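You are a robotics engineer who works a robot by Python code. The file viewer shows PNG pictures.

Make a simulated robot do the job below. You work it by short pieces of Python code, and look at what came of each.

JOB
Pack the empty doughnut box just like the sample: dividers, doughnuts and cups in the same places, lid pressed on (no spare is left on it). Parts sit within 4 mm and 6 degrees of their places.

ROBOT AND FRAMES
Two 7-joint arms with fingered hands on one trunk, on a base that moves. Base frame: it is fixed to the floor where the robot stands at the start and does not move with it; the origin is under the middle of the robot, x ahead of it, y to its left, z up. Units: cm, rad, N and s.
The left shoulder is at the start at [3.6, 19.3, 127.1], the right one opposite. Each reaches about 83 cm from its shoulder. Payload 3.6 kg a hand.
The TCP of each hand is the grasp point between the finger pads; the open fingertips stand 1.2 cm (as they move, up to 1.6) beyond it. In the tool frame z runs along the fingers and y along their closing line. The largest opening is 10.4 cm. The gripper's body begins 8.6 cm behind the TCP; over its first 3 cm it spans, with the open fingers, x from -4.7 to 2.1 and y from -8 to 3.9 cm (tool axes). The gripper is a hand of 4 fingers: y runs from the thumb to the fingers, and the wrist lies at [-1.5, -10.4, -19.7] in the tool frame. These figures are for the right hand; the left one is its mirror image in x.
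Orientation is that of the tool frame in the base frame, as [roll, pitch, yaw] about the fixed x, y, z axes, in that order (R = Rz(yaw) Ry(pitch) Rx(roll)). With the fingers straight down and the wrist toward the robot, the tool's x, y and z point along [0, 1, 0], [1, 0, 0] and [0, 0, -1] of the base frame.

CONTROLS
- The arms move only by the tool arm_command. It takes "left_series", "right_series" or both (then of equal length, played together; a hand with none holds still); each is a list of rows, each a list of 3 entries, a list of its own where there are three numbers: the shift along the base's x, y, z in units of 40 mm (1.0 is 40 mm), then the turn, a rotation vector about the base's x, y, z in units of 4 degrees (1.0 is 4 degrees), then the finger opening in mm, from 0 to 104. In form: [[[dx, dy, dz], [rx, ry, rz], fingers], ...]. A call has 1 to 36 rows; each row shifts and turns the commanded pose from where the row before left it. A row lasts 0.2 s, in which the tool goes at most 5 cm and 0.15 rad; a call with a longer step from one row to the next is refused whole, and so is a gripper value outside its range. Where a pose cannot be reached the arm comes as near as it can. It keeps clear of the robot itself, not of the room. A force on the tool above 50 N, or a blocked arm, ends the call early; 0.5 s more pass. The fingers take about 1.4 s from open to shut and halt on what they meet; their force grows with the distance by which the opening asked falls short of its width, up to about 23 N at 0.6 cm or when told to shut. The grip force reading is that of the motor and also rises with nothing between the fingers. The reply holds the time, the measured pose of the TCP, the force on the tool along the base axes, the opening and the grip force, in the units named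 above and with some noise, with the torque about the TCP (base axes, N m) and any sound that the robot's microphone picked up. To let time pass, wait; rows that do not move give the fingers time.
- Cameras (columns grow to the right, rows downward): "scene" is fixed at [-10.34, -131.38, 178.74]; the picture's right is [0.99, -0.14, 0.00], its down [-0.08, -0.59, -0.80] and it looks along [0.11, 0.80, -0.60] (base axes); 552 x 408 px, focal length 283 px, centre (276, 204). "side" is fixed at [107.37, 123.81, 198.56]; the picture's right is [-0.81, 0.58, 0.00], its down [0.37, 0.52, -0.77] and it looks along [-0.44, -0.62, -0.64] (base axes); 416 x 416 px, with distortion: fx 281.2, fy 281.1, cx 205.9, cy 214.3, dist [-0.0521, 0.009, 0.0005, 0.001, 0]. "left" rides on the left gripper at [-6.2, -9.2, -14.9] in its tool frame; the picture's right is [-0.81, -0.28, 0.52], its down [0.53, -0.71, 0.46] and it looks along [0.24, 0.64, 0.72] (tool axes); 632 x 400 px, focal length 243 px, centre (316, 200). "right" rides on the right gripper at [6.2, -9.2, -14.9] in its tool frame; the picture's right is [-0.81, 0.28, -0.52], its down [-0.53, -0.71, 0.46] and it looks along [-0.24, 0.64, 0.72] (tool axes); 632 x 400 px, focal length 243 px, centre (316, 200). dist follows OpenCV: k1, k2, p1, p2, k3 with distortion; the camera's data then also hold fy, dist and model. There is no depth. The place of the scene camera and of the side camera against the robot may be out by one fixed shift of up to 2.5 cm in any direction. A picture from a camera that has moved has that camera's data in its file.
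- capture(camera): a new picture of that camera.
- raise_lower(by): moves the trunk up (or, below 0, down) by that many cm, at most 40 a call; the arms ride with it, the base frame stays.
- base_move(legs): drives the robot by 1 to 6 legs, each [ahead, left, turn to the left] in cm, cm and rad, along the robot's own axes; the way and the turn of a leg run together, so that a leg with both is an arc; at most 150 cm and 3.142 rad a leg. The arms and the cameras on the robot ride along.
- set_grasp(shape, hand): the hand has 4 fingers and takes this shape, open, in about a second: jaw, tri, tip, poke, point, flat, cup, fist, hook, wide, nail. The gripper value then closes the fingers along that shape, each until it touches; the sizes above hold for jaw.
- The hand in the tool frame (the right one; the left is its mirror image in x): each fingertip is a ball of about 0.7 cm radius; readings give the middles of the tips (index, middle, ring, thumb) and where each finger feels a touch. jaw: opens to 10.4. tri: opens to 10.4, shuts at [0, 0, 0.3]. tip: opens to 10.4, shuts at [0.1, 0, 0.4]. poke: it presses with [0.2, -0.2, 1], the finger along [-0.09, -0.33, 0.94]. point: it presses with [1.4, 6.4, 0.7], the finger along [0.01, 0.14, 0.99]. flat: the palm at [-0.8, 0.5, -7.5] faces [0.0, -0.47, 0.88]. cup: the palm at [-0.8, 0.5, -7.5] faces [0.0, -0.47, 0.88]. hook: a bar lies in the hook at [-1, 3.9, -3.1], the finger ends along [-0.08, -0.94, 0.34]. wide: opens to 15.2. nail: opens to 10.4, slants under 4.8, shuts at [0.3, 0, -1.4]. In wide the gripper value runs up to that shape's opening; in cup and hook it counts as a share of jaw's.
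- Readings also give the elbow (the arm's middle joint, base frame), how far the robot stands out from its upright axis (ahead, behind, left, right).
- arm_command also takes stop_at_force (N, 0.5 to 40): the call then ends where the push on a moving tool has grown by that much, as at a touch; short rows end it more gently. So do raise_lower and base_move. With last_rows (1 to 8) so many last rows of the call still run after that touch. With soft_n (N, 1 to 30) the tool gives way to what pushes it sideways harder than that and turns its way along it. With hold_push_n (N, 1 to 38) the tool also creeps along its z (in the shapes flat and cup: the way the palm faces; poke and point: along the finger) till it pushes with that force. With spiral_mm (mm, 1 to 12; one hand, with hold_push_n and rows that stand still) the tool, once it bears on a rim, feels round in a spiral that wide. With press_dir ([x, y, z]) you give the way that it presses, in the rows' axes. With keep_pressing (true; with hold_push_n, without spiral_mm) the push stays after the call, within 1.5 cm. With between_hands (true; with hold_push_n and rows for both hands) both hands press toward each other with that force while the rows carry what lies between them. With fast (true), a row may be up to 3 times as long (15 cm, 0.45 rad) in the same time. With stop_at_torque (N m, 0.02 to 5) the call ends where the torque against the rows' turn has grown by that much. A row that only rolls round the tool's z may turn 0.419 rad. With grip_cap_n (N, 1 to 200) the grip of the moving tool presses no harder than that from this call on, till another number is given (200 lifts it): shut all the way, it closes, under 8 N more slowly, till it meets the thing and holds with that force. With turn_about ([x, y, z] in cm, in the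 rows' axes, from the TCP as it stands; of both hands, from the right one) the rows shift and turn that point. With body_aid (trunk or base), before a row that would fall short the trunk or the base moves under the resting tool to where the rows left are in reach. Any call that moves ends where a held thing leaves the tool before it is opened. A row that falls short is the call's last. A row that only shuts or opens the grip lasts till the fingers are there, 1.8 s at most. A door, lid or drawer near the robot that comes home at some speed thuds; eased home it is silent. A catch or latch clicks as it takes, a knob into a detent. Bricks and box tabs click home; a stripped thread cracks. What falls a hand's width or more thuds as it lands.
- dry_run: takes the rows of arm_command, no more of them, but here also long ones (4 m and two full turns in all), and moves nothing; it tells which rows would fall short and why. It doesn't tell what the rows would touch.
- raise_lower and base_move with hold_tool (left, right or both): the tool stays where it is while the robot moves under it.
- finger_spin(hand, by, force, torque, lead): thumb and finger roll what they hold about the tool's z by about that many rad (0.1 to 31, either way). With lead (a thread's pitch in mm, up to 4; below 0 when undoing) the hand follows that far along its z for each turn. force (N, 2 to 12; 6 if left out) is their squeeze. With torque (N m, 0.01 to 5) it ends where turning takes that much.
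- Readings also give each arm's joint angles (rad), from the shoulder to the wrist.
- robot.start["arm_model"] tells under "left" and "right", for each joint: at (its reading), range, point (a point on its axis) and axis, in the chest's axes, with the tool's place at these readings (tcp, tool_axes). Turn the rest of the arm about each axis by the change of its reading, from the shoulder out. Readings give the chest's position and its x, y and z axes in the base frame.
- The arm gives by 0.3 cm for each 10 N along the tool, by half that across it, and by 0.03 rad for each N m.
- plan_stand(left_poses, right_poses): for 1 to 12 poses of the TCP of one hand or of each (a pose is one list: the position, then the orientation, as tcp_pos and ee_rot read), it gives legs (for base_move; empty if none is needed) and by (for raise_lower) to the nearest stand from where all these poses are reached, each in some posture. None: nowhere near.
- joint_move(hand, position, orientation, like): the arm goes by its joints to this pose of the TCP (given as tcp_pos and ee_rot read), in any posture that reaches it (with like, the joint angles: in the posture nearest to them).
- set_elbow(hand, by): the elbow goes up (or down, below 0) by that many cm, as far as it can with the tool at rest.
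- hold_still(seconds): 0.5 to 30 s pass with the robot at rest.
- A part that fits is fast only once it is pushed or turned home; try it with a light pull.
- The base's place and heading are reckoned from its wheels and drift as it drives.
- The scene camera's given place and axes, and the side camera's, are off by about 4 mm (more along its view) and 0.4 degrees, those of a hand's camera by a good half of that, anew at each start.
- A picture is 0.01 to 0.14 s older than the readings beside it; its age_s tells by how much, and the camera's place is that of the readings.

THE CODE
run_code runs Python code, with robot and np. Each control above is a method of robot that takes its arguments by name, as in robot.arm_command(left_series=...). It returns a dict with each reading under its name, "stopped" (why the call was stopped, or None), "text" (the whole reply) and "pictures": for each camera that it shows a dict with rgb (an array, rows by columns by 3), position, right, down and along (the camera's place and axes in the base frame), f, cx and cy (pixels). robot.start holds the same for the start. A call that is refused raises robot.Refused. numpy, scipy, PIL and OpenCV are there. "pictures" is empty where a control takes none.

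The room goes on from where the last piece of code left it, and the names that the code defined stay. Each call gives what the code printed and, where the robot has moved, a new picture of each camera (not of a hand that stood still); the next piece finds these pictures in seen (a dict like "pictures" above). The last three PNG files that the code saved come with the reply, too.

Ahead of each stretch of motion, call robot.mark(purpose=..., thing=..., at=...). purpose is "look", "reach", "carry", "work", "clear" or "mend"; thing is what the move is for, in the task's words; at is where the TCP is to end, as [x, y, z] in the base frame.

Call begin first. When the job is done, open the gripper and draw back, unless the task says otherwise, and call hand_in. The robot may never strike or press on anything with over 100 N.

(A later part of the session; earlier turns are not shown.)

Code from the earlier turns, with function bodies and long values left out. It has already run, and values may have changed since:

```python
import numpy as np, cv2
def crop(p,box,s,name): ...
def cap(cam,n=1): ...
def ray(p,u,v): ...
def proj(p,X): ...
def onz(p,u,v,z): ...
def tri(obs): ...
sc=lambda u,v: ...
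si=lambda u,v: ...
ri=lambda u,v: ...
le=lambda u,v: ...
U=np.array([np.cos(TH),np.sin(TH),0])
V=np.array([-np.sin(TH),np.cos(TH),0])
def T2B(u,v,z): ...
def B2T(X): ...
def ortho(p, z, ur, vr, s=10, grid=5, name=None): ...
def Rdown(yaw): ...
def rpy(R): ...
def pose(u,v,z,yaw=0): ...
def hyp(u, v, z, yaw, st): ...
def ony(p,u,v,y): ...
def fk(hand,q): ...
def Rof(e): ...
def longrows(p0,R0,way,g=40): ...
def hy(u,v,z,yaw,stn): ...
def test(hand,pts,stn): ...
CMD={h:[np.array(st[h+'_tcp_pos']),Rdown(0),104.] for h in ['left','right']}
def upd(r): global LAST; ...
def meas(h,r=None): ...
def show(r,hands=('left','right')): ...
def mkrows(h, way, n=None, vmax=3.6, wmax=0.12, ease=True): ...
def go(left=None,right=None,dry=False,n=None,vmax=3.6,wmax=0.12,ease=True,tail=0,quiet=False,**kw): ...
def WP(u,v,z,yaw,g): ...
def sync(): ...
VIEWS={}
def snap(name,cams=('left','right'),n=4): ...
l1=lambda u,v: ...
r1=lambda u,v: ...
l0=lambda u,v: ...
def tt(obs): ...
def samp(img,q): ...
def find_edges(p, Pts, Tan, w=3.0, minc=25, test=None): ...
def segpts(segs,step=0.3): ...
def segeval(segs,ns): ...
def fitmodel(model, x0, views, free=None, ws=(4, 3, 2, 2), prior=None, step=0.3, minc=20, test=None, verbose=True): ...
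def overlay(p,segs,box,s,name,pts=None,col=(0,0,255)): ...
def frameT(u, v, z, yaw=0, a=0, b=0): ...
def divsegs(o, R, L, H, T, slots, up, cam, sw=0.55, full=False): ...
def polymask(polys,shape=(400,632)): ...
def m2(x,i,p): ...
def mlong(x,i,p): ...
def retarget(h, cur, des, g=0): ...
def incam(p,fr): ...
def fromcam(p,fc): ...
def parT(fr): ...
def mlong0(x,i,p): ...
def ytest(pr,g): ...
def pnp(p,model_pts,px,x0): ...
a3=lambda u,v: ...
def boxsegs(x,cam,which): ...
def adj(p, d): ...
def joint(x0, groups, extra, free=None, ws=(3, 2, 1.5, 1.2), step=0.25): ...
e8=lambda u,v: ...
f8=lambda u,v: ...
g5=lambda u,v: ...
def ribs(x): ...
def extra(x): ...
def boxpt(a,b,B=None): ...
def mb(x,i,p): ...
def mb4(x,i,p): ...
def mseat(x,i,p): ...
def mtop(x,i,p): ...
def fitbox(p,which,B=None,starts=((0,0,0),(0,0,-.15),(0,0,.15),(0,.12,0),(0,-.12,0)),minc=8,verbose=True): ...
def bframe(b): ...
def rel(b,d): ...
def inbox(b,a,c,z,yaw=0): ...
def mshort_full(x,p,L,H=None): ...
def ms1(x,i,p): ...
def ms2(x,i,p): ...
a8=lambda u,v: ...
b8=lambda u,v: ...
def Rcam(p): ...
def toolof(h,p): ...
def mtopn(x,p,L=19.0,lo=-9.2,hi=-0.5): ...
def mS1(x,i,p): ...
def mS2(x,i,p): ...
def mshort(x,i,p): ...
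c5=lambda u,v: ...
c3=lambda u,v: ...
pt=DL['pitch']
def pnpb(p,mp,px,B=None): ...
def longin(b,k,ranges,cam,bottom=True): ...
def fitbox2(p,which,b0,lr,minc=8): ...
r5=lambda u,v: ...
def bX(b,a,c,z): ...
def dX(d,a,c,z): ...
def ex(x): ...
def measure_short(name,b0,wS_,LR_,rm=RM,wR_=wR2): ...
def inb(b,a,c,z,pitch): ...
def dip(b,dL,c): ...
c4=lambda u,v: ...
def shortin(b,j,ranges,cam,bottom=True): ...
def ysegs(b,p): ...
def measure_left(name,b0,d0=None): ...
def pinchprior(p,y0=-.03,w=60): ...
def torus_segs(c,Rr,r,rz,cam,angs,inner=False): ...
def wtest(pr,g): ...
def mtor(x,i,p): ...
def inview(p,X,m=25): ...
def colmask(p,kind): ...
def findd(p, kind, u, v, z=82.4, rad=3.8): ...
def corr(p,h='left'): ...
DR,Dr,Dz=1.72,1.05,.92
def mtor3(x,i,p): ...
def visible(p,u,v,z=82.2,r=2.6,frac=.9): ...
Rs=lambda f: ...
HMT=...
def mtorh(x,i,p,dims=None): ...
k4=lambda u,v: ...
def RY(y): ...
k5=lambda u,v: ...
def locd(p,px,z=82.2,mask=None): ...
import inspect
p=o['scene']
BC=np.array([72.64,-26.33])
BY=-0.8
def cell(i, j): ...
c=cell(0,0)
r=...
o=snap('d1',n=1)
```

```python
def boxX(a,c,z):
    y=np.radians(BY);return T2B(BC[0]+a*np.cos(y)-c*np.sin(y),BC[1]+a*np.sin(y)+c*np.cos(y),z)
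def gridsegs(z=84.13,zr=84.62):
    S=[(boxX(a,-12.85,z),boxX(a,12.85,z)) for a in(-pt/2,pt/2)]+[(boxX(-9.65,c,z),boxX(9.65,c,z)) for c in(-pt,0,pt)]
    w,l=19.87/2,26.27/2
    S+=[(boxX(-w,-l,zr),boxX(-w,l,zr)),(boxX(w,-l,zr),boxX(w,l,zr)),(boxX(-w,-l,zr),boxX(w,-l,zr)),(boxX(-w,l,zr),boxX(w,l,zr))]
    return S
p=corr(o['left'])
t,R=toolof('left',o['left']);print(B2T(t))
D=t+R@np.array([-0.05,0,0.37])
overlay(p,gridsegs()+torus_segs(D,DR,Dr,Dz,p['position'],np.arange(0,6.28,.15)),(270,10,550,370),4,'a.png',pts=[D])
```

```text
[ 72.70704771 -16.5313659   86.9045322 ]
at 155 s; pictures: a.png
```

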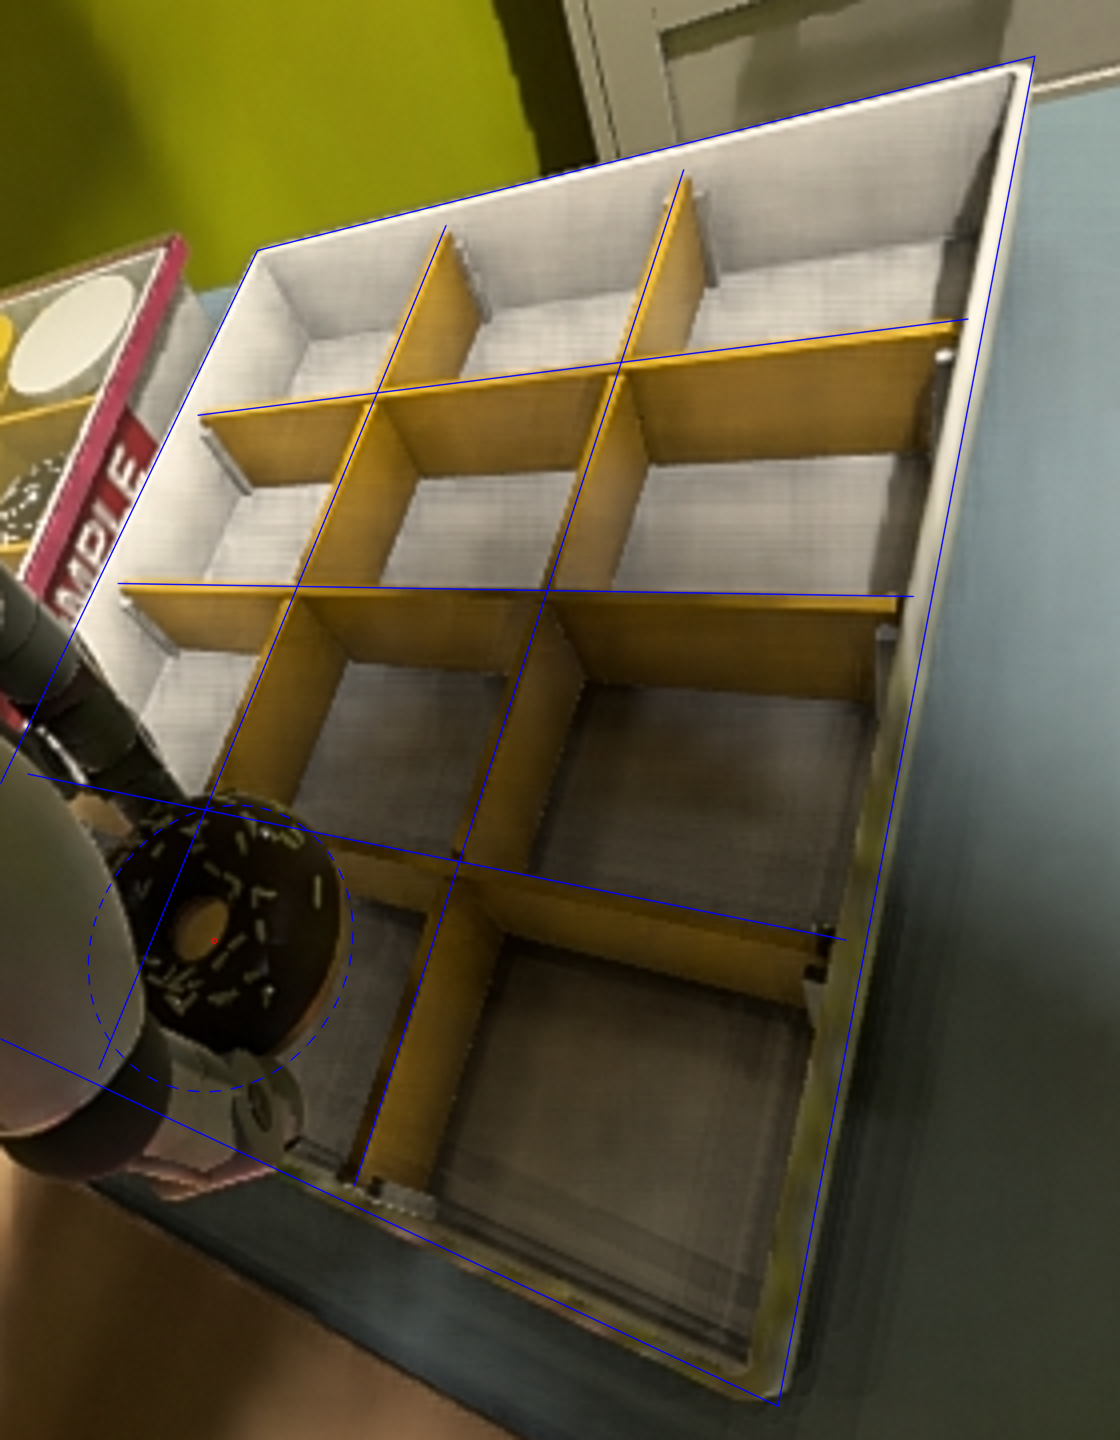

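```python
def gmodel(x,i,p,skip=None):
    o_,R_=frameT(*x[:4],*x[4:6]);X=lambda a,c,z:o_+R_@np.array([a,c,z])
    w,l=19.87/2,26.27/2;tw=.25
    S=[]
    for (side,kind,f0,f1) in GW:
        ins={'ro':0,'ri':tw}[kind];a,b_=w-ins,l-ins
        if side=='N': S.append((X(-a,f0,0),X(-a,f1,0)))
        if side=='F': S.append((X(a,f0,0),X(a,f1,0)))
        if side=='L': S.append((X(f0,b_,0),X(f1,b_,0)))
        if side=='R': S.append((X(f0,-b_,0),X(f1,-b_,0)))
    for (c,a0,a1) in GS: S.append((X(a0,c-.12,-.5),X(a1,c-.12,-.5)))
    for (a,c0,c1) in GL: S.append((X(a+.12,c0,-.5),X(a+.12,c1,-.5)))
    return S
GW=[('N','ro',-12.5,12.5),('R','ro',-9.5,9.5),('F','ro',-12.5,-2),('L','ro',-9.3,-4.5)]
GS=[(c,a0,a0+5) for c in(-pt,0) for a0 in(-9,-2.5,4)]+[(pt,-8.8,-3.8)]
GL=[(a,c0,c0+4) for a in(-pt/2,pt/2) for c0 in(-11,-4.3,2)]
p=corr(o['left'])
x=fitmodel(gmodel,[BC[0],BC[1],84.5,BY,0,0],[p],ws=(2.5,1.8,1.2),minc=6,prior=lambda x:x[4:6]*.8);print(x.round(3))
overlay(p,gmodel(x,0,p),(270,10,550,370),4,'a.png')
for zt in (0,0.37):
    hp=np.array([270+202/4,10+929/4]);d=onz(p,*hp,(t+R@np.array([0,0,zt]))[2]);print(zt,B2T(d).round(2),(R.T@(d-t)).round(2))
```

```text
n 385 med|r| 0.121 inl 0.92 sd [0.004 0.005 0.009 0.026 0.039 0.037]
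[ 72.683 -26.223  84.697  -1.108   0.044  -0.064]
0 [ 72.77 -16.66  86.9 ] [-0.04  0.14 -0.  ]
0.37 [ 73.04 -16.72  86.53] [0.11 0.37 0.37]
at 155 s; pictures: a.png
```

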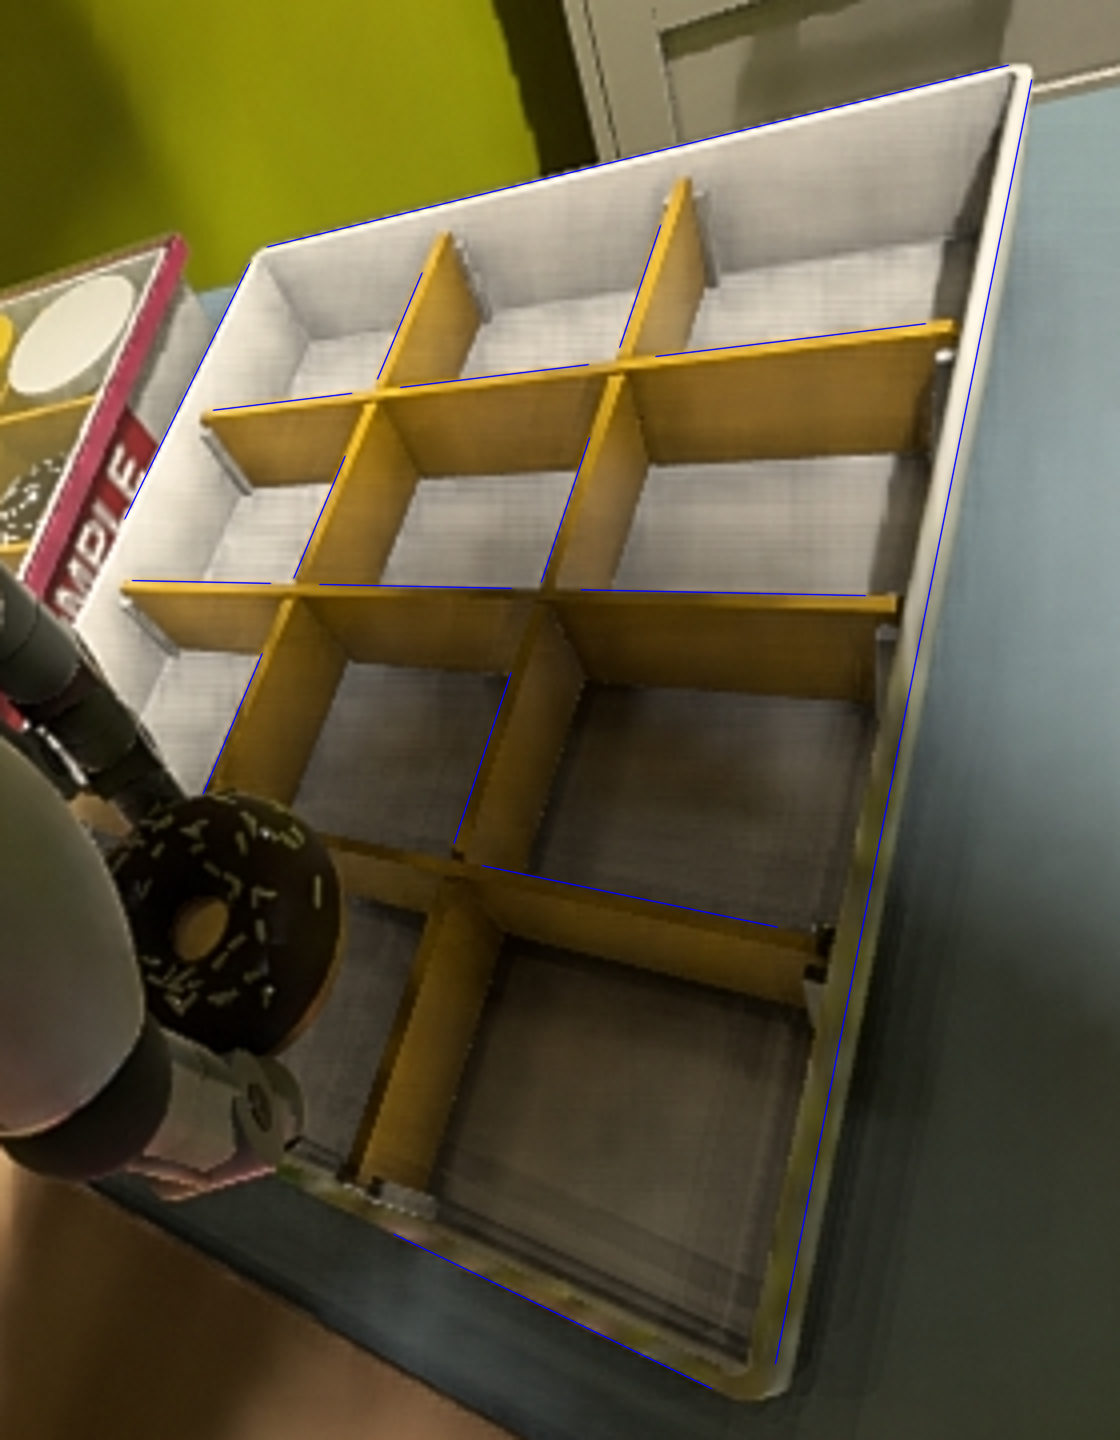

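```python
r=go(left=[WP(72.79,-16.50,86.0,-45.8,0),WP(72.79,-16.50,85.2,-45.8,0)],vmax=0.5,stop_at_force=2)
print(r['left_fingertips'],r['left_touch'])
o=snap('d1b',n=1)
crop(o['left'],(216,140,416,340),5,'a.png')
crop(o['right'],(0,0,200,120),6,'b.png')
```

```text
t 156.6 stopped: None
  left T [ 72.87 -16.43  85.26] yaw -45.84 zax [-0.     0.002 -1.   ] F [ 0.1 -0.2 -0.3] M [-0.03 -0.02 -0.01] w 4.98 gf 4.1
  | left_touch: [[-0.14, 2.72, 0.44], -, -, [0.07, -2.76, 0.32]]
  | left joints allow a turn about the tool's z of: [3.491, -2.269]
  | stops so far: 1
[[-0.04, 3.23, 0.4], [0.88, -0.23, -5.47], [2.43, -0.49, -6.15], [-0.14, -3.35, 0.28]] [[-0.14, 2.72, 0.44], None, None, [0.07, -2.76, 0.32]]
at 157 s; pictures: scene, left, side, a.png, b.png
```

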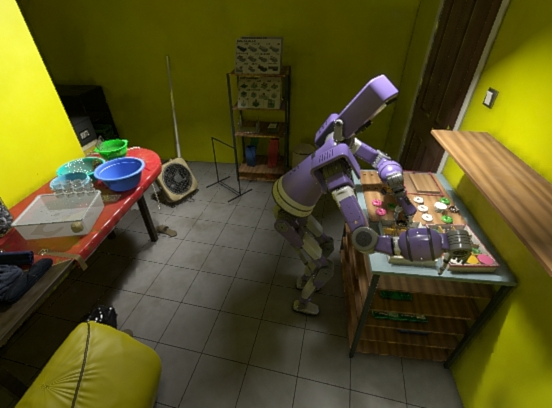

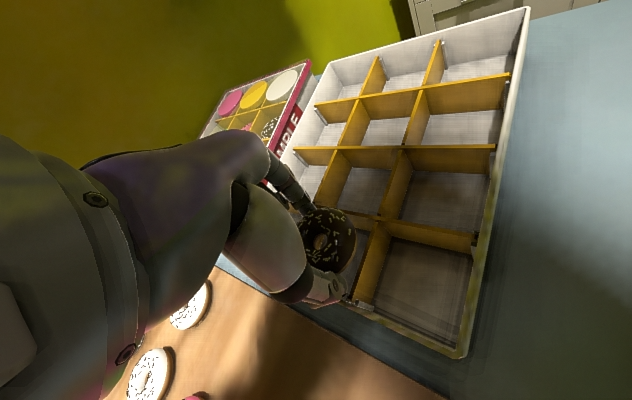

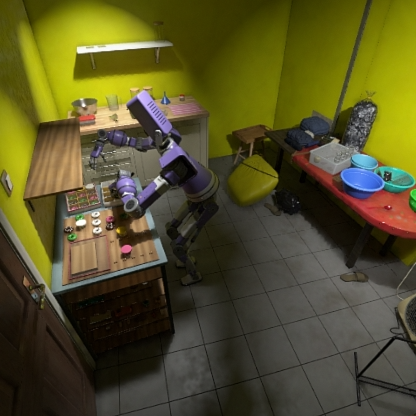

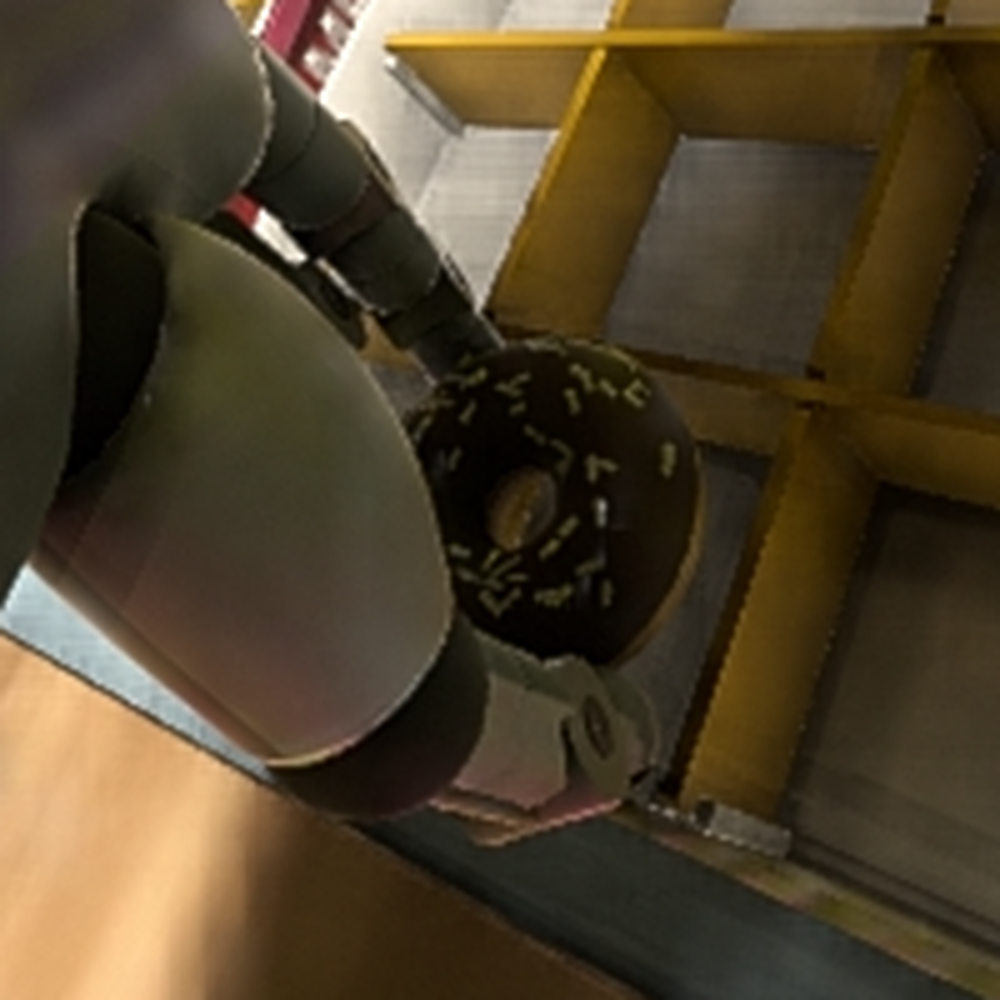

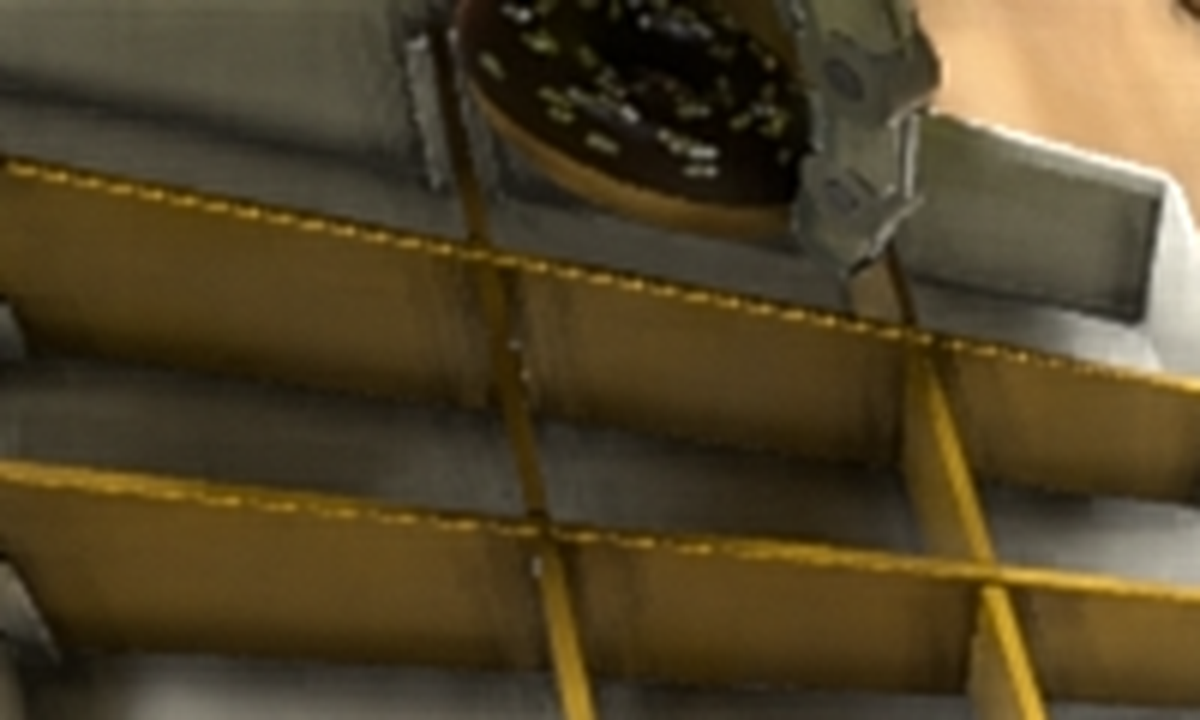

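```python
robot.mark(purpose='clear',thing='chocolate doughnut',at=list(T2B(72.79,-16.5,85.2)))
r=upd(robot.arm_command(left_series=[[[0,0,0],[0,0,0],59]]*2));CMD['left'][2]=59
show(r,['left']);print(r['left_fingertips'],r['left_touch'])
o=snap('d1c',n=1)
crop(o['left'],(216,140,416,340),5,'a.png')
crop(o['right'],(0,0,200,120),6,'b.png')
```

```text
t 158.0 stopped: None
  left T [ 72.86 -16.47  85.3 ] yaw -45.84 zax [-0.     0.002 -1.   ] F [ 0.6 -1.4  1. ] M [0.04 0.02 0.01] w 6.08 gf 0.0
  | left_touch: [-, -, -, [0.43, -4.19, 1.05]]
  | left joints allow a turn about the tool's z of: [3.491, -2.269]
  | stops so far: 1
[[-0.07, 3.57, 0.37], [0.88, -0.23, -5.47], [2.43, -0.49, -6.15], [-0.09, -3.82, 0.31]] [None, None, None, [0.43, -4.19, 1.05]]
at 158 s; pictures: scene, left, side, a.png, b.png
```

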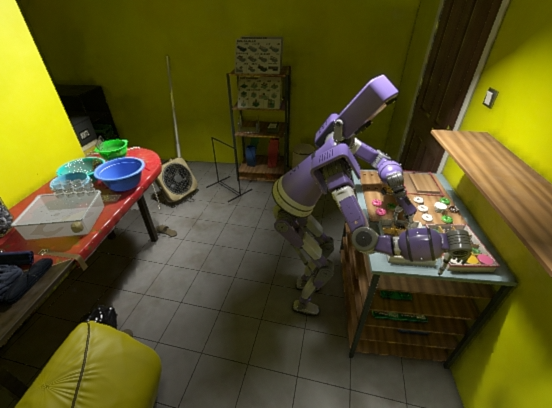

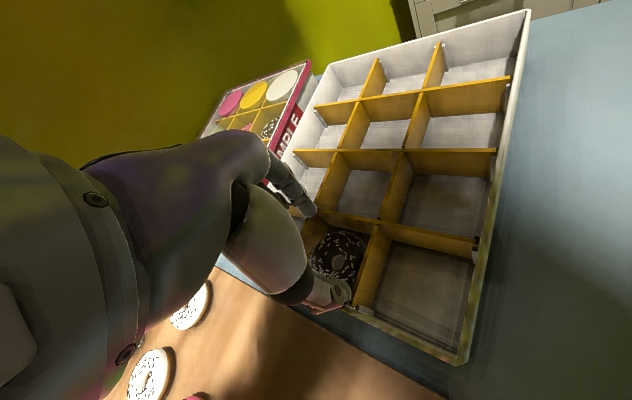

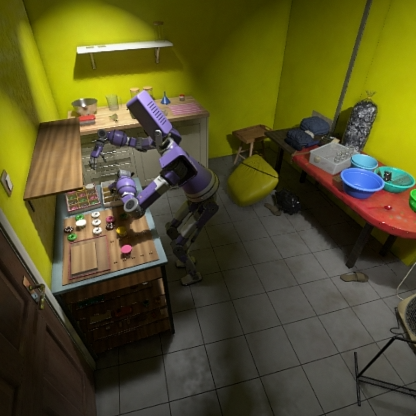

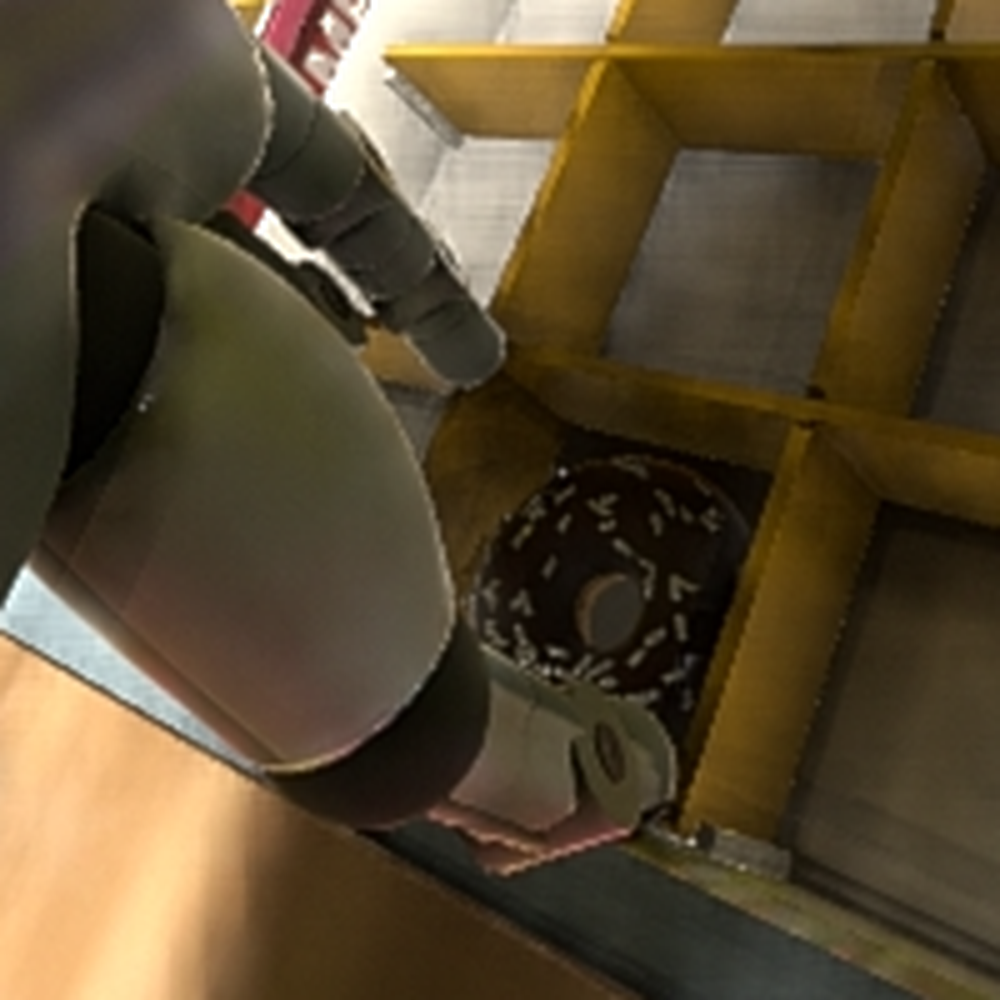

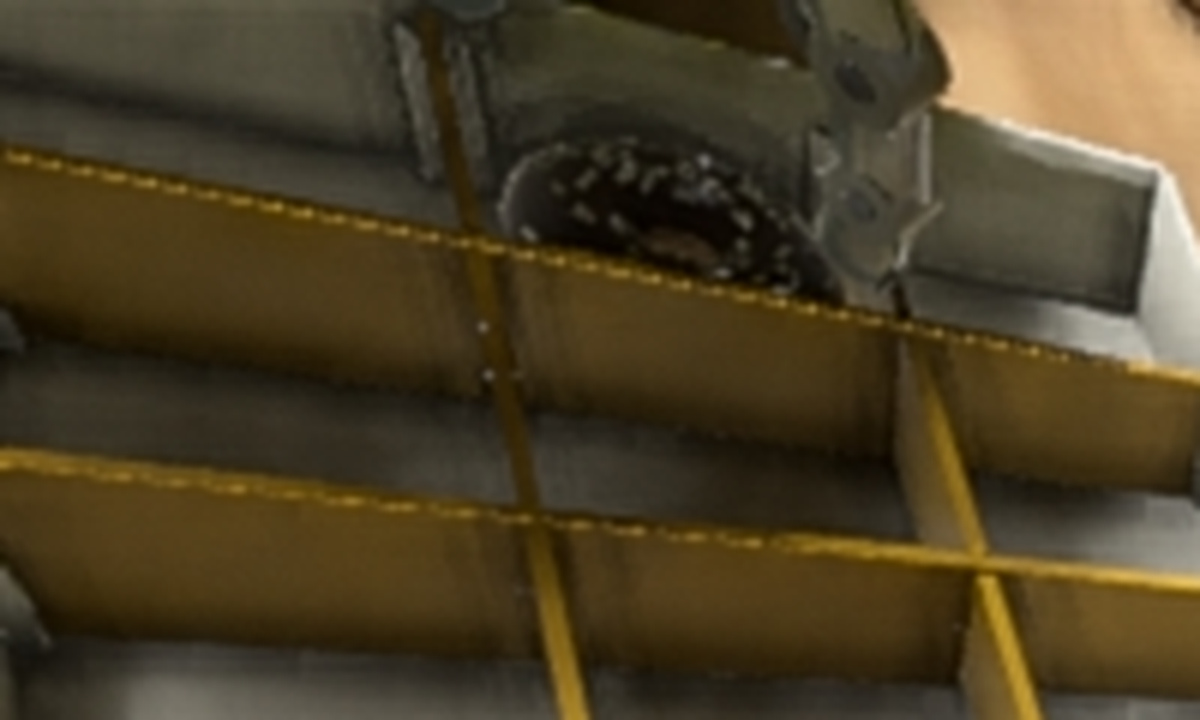

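```python
p=corr(o['left'])
x=fitmodel(gmodel,[BC[0],BC[1]+.35,84.7,-1.1,0,0],[p],ws=(2.5,1.8,1.2),minc=6,prior=lambda x:x[4:6]*.8);print(x.round(3))
def inb(x,X):
    o_,R_=frameT(*x[:4],*x[4:6]);return R_.T@(X-o_)
def onb(x,p,px,zb):
    o_,R_=frameT(*x[:4],*x[4:6]);X=onz(p,*px,o_[2]+zb);return inb(x,X)
print(onb(x,p,(216+614/5,140+612/5),-3.85+.88))
o_,R_=frameT(*x[:4],*x[4:6])
D=o_+R_@np.array([0,9.7,-2.97])
overlay(p,gmodel(x,0,p)+torus_segs(D,DR,Dr,Dz,p['position'],np.arange(0,6.28,.15)),(280,190,400,330),8,'a.png',pts=[D])
print(list(VIEWS.keys()))
```

```text
n 389 med|r| 0.116 inl 0.94 sd [0.004 0.005 0.008 0.024 0.035 0.031]
[ 72.698 -26.11   84.708  -0.729   0.03   -0.041]
[ 0.13429569  9.97052441 -2.97529089]
['s0L', 's0R', 's1L', 's1R', 's1scene', 's1side', 's2L', 's3L', 's4L', 's4R', 's5L', 's5R', 's6L', 's6R', 's7L', 's7R', 's8L', 's8R', 's9L', 's10L', 's10R', 's11L', 's11R', 's12L', 's12R', 's13L', 's13R', 's14L', 's14R', 's15L', 's15R', 's16L', 's17L', 's17R', 's18L', 's18R', 's19L', 's19R', 's20L', 's20R', 's21L', 's21R', 's22L', 's22R', 's23L', 's24L', 's24R', 's25L', 's25R', 's26L', 's26R', 's27L', 's27R', 's28L', 's28R', 's29L', 's29R', 's29scene', 's29side', 's30L', 's31L', 's32L', 's32R', 's33L', 's34L', 's35L', 's36L', 's36R', 's37L', 's38L', 's38R', 's38scene', 's38side', 's39L', 's40L', 's41L', 's42L', 's42R', 's43L', 's0scene', 's0side', 'd1L', 'd1R', 'd1bL', 'd1bR', 'd1cL', 'd1cR']
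at 158 s; pictures: a.png
```

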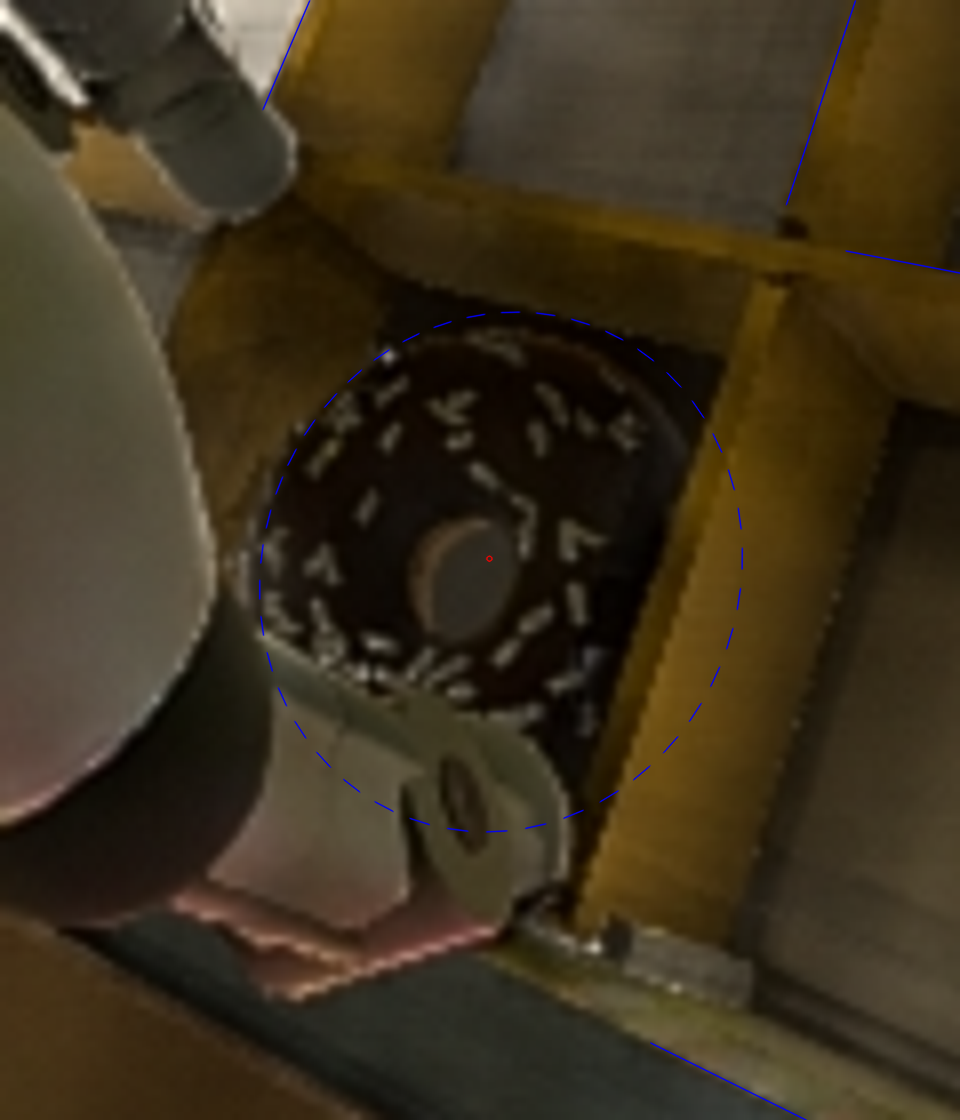

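```python
BX=x.copy();BC=x[:2].copy();BY=x[3]
YW=-45.8
def tOff(yaw,ox=0.0,oy=0.15):
    y=np.radians(yaw);return oy*np.array([np.cos(y),np.sin(y)])+ox*np.array([-np.sin(y),np.cos(y)])
def here(h='left'): return B2T(CMD[h][0])
def tohover(tgt,yaw,thing,z=86.3,zt=87.6,g=73,dry=False,mid=None):
    h=here();d=np.array(tgt)-h[:2];L=np.linalg.norm(d);e=d/L;g0=CMD['left'][2]
    y0=np.degrees(np.arctan2(CMD['left'][1][:,1]@V,CMD['left'][1][:,1]@U))
    way=[WP(h[0],h[1],h[2]+1.2,y0,g0),WP(*(h[:2]+e*2.5),zt,y0+(yaw-y0)*.1,g0+(g-g0)*.3),WP(*(np.array(tgt)-e*3),zt,yaw,g),WP(*tgt,z,yaw,g)]
    if not dry: robot.mark(purpose='reach',thing=thing,at=list(T2B(*tgt,82.1)))
    return go(left=way,dry=dry,vmax=3.2)
tg=np.array([65.66,-3.75])-tOff(YW)
tohover(tg,YW,'pink doughnut',dry=True)
r=tohover(tg,YW,'pink doughnut')
def aim(kind,u,v,name,px=None,z=82.02):
    o=snap(name,('left',),n=1);p=corr(o['left'])
    if px is None: c0=findd(p,kind,u,v)
    else: c0=B2T(onz(p,*px,z))[:2]
    x=fitmodel(mtorh,[c0[0],c0[1],z,DR,Dr,Dz],[p],free=[0,1],ws=(2.5,1.8,1.2),step=.2,minc=12)
    t,R=toolof('left',o['left']);print('start',np.round(c0,2),'fit',x[:2].round(2),'tcp by cam',B2T(t).round(2),'cmd',here().round(2))
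    q=proj(p,T2B(*x[:3])).astype(int)
    overlay(p,mtorh(x,0,p),(q[0]-70,q[1]-70,q[0]+70,q[1]+70),6,'a.png',pts=[T2B(*x[:3])])
    return x[:2],p
d,p=aim('p',65.66,-3.75,'p1h')
```

```text
8 rows: every row is in reach
t 160.0 stopped: None
  left T [65.65 -3.52 86.4 ] yaw -45.95 zax [ 0.     0.004 -1.   ] F [-0.2 -0.1 -0.6] M [-0.07  0.01 -0.03] w 7.52 gf 0.0
  | left joints allow a turn about the tool's z of: [4.189, 0.0]
  | stops so far: 1
n 115 med|r| 0.272 inl 0.86 sd [0.006 0.008]
start [65.43 -3.98] fit [65.81 -3.86] tcp by cam [65.48 -3.63 86.4 ] cmd [65.56 -3.64 86.3 ]
at 160 s; pictures: scene, left, side, a.png
```

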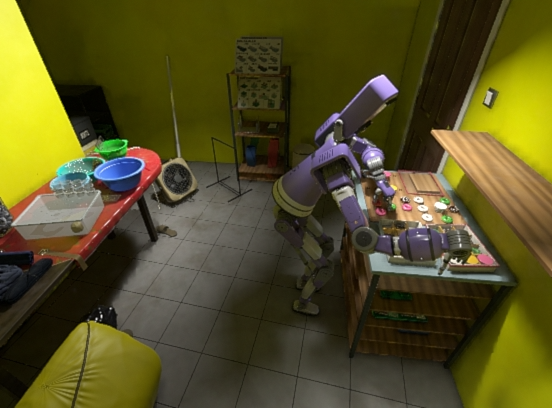

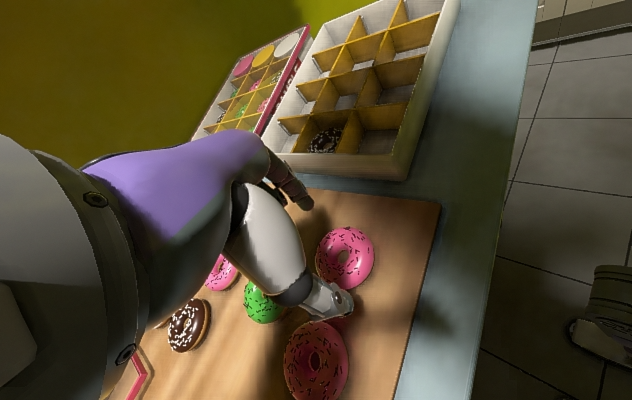

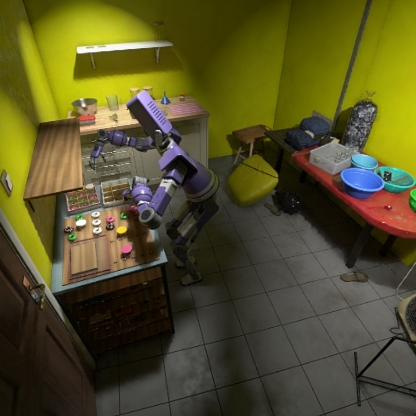

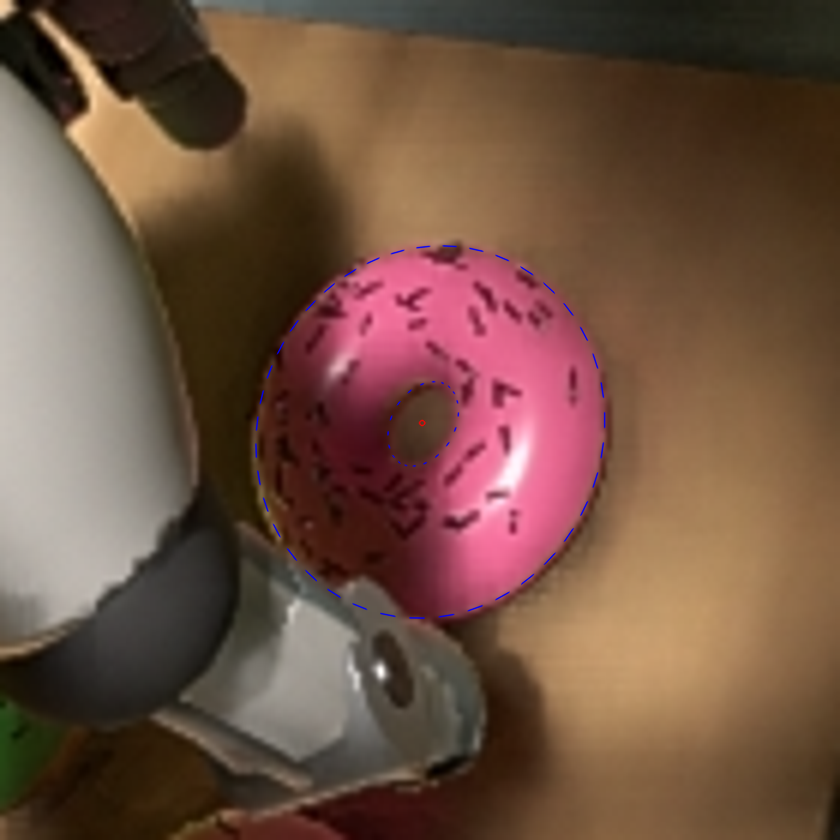

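```python
def curyaw(h='left'): return np.degrees(np.arctan2(CMD[h][1][:,1]@V,CMD[h][1][:,1]@U))
def grab(d,name,zg=82.08,cap=4):
    t,R=toolof('left',VIEWS[name+'L']);yaw=curyaw();g=CMD['left'][2]
    tg=here()[:2]+(d-B2T(t)[:2])-tOff(yaw);print('target',tg.round(2))
    r=go(left=[WP(*tg,84.6,yaw,g),WP(*tg,zg,yaw,g)],vmax=0.7,stop_at_force=2.5)
    if r['stopped']: print(r['left_touch']);return r
    r=upd(robot.arm_command(left_series=[[[0,0,0],[0,0,0],0]],grip_cap_n=cap));CMD['left'][2]=0
    show(r,['left']);print(r['left_fingertips'])
    return r
r=grab(d,'p1h')
```

```text
target [65.78 -3.76]
t 162.3 stopped: None
  left T [65.86 -3.73 82.07] yaw -45.95 zax [-0.001  0.003 -1.   ] F [-0.7  0.6 -0.5] M [ 0.02  0.05 -0.01] w 7.52 gf 0.0
  | left joints allow a turn about the tool's z of: [4.189, -0.873]
  | stops so far: 1
t 164.0 stopped: None
  left T [65.87 -3.73 82.07] yaw -45.78 zax [ 0.001  0.003 -1.   ] F [ 0.1 -0.8 -1. ] M [0.03 0.01 0.03] w 5.05 gf 3.6
  | left_touch: [[-0.07, 2.7, 0.35], -, -, [0.01, -2.64, 0.35]]
  | left joints allow a turn about the tool's z of: [4.189, -0.873]
  | stops so far: 1
[[-0.09, 3.17, 0.4], [0.95, -0.31, -5.05], [2.47, -0.65, -5.77], [-0.02, -3.47, 0.32]]
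at 164 s; pictures: scene, left, side
```

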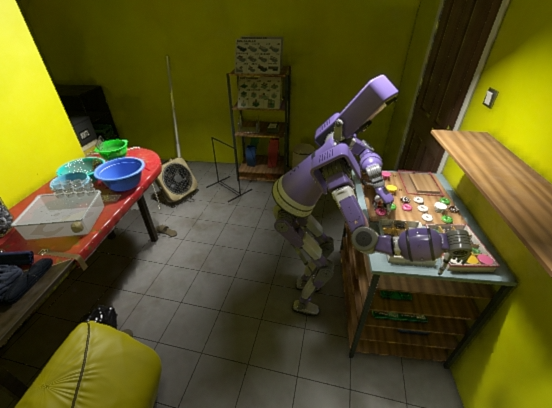

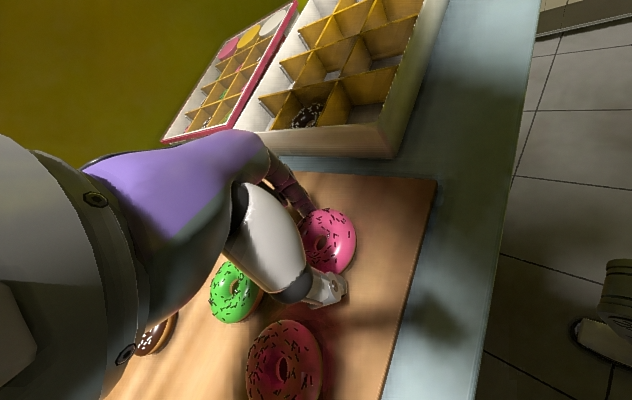

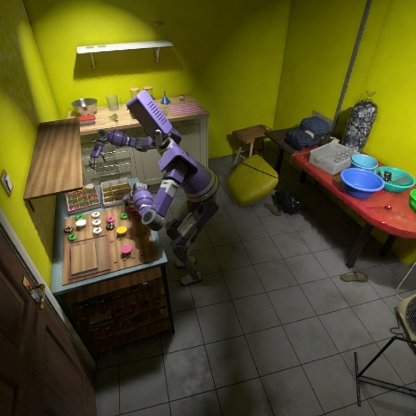

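```python
def tocell(i,j,thing,z=86.3,zt=87.5,yaw=YW,dry=False,off=(0,0)):
    tgt=cell(i,j)-tOff(yaw)+np.array(off)
    h=here();d=tgt-h[:2];L=np.linalg.norm(d);e=d/L;y0=curyaw()
    way=[WP(h[0],h[1],h[2]+2.5,y0,0),WP(*(h[:2]+e*2),zt-.6,y0+(yaw-y0)*.1,0),WP(*(h[:2]+e*5),zt,y0+(yaw-y0)*.25,0),WP(*(tgt-e*2.5),zt,yaw,0),WP(*tgt,z,yaw,0)]
    if not dry: robot.mark(purpose='carry',thing=thing,at=list(T2B(*tgt,85.6)))
    r=go(left=way,dry=dry,vmax=2.6)
    if not dry: print(r['left_fingertips'])
    return r
print(cell(-1,1))
r=tocell(-1,1,'pink doughnut',dry=True)
r=tocell(-1,1,'pink doughnut')
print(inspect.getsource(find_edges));print(type(HMT),getattr(HMT,'shape',None))
o=snap('p1c',n=1)
crop(o['left'],(166,0,566,400),3,'a.png')
crop(o['right'],(0,0,300,250),4,'b.png')
```

```text
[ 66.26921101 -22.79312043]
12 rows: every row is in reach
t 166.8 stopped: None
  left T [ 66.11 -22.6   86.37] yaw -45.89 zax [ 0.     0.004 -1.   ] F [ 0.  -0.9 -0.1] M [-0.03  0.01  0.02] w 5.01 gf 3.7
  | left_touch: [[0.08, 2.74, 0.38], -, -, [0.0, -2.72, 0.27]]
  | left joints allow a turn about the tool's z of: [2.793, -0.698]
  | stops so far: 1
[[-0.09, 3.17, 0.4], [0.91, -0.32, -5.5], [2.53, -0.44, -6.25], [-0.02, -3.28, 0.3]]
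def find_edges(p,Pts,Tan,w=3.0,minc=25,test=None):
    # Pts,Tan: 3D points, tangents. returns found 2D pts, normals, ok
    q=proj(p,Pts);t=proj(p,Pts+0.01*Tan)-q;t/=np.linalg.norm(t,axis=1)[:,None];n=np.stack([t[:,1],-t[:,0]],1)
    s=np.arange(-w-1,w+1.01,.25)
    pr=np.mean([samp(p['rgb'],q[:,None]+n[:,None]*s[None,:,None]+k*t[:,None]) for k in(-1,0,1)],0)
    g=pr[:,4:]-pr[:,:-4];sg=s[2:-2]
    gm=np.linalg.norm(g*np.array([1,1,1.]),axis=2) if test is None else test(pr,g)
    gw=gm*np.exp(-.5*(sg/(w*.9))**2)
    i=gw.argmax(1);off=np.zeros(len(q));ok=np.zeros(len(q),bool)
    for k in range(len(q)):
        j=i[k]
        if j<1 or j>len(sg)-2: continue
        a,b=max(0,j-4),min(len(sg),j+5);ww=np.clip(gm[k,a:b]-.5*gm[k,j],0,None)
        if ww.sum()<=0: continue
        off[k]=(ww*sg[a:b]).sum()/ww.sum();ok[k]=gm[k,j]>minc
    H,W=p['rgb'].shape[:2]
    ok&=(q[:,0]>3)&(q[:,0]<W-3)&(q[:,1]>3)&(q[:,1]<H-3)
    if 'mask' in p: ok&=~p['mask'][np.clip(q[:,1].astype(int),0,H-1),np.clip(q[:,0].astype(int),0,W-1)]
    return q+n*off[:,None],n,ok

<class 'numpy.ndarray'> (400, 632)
at 167 s; pictures: scene, left, side, a.png, b.png
```

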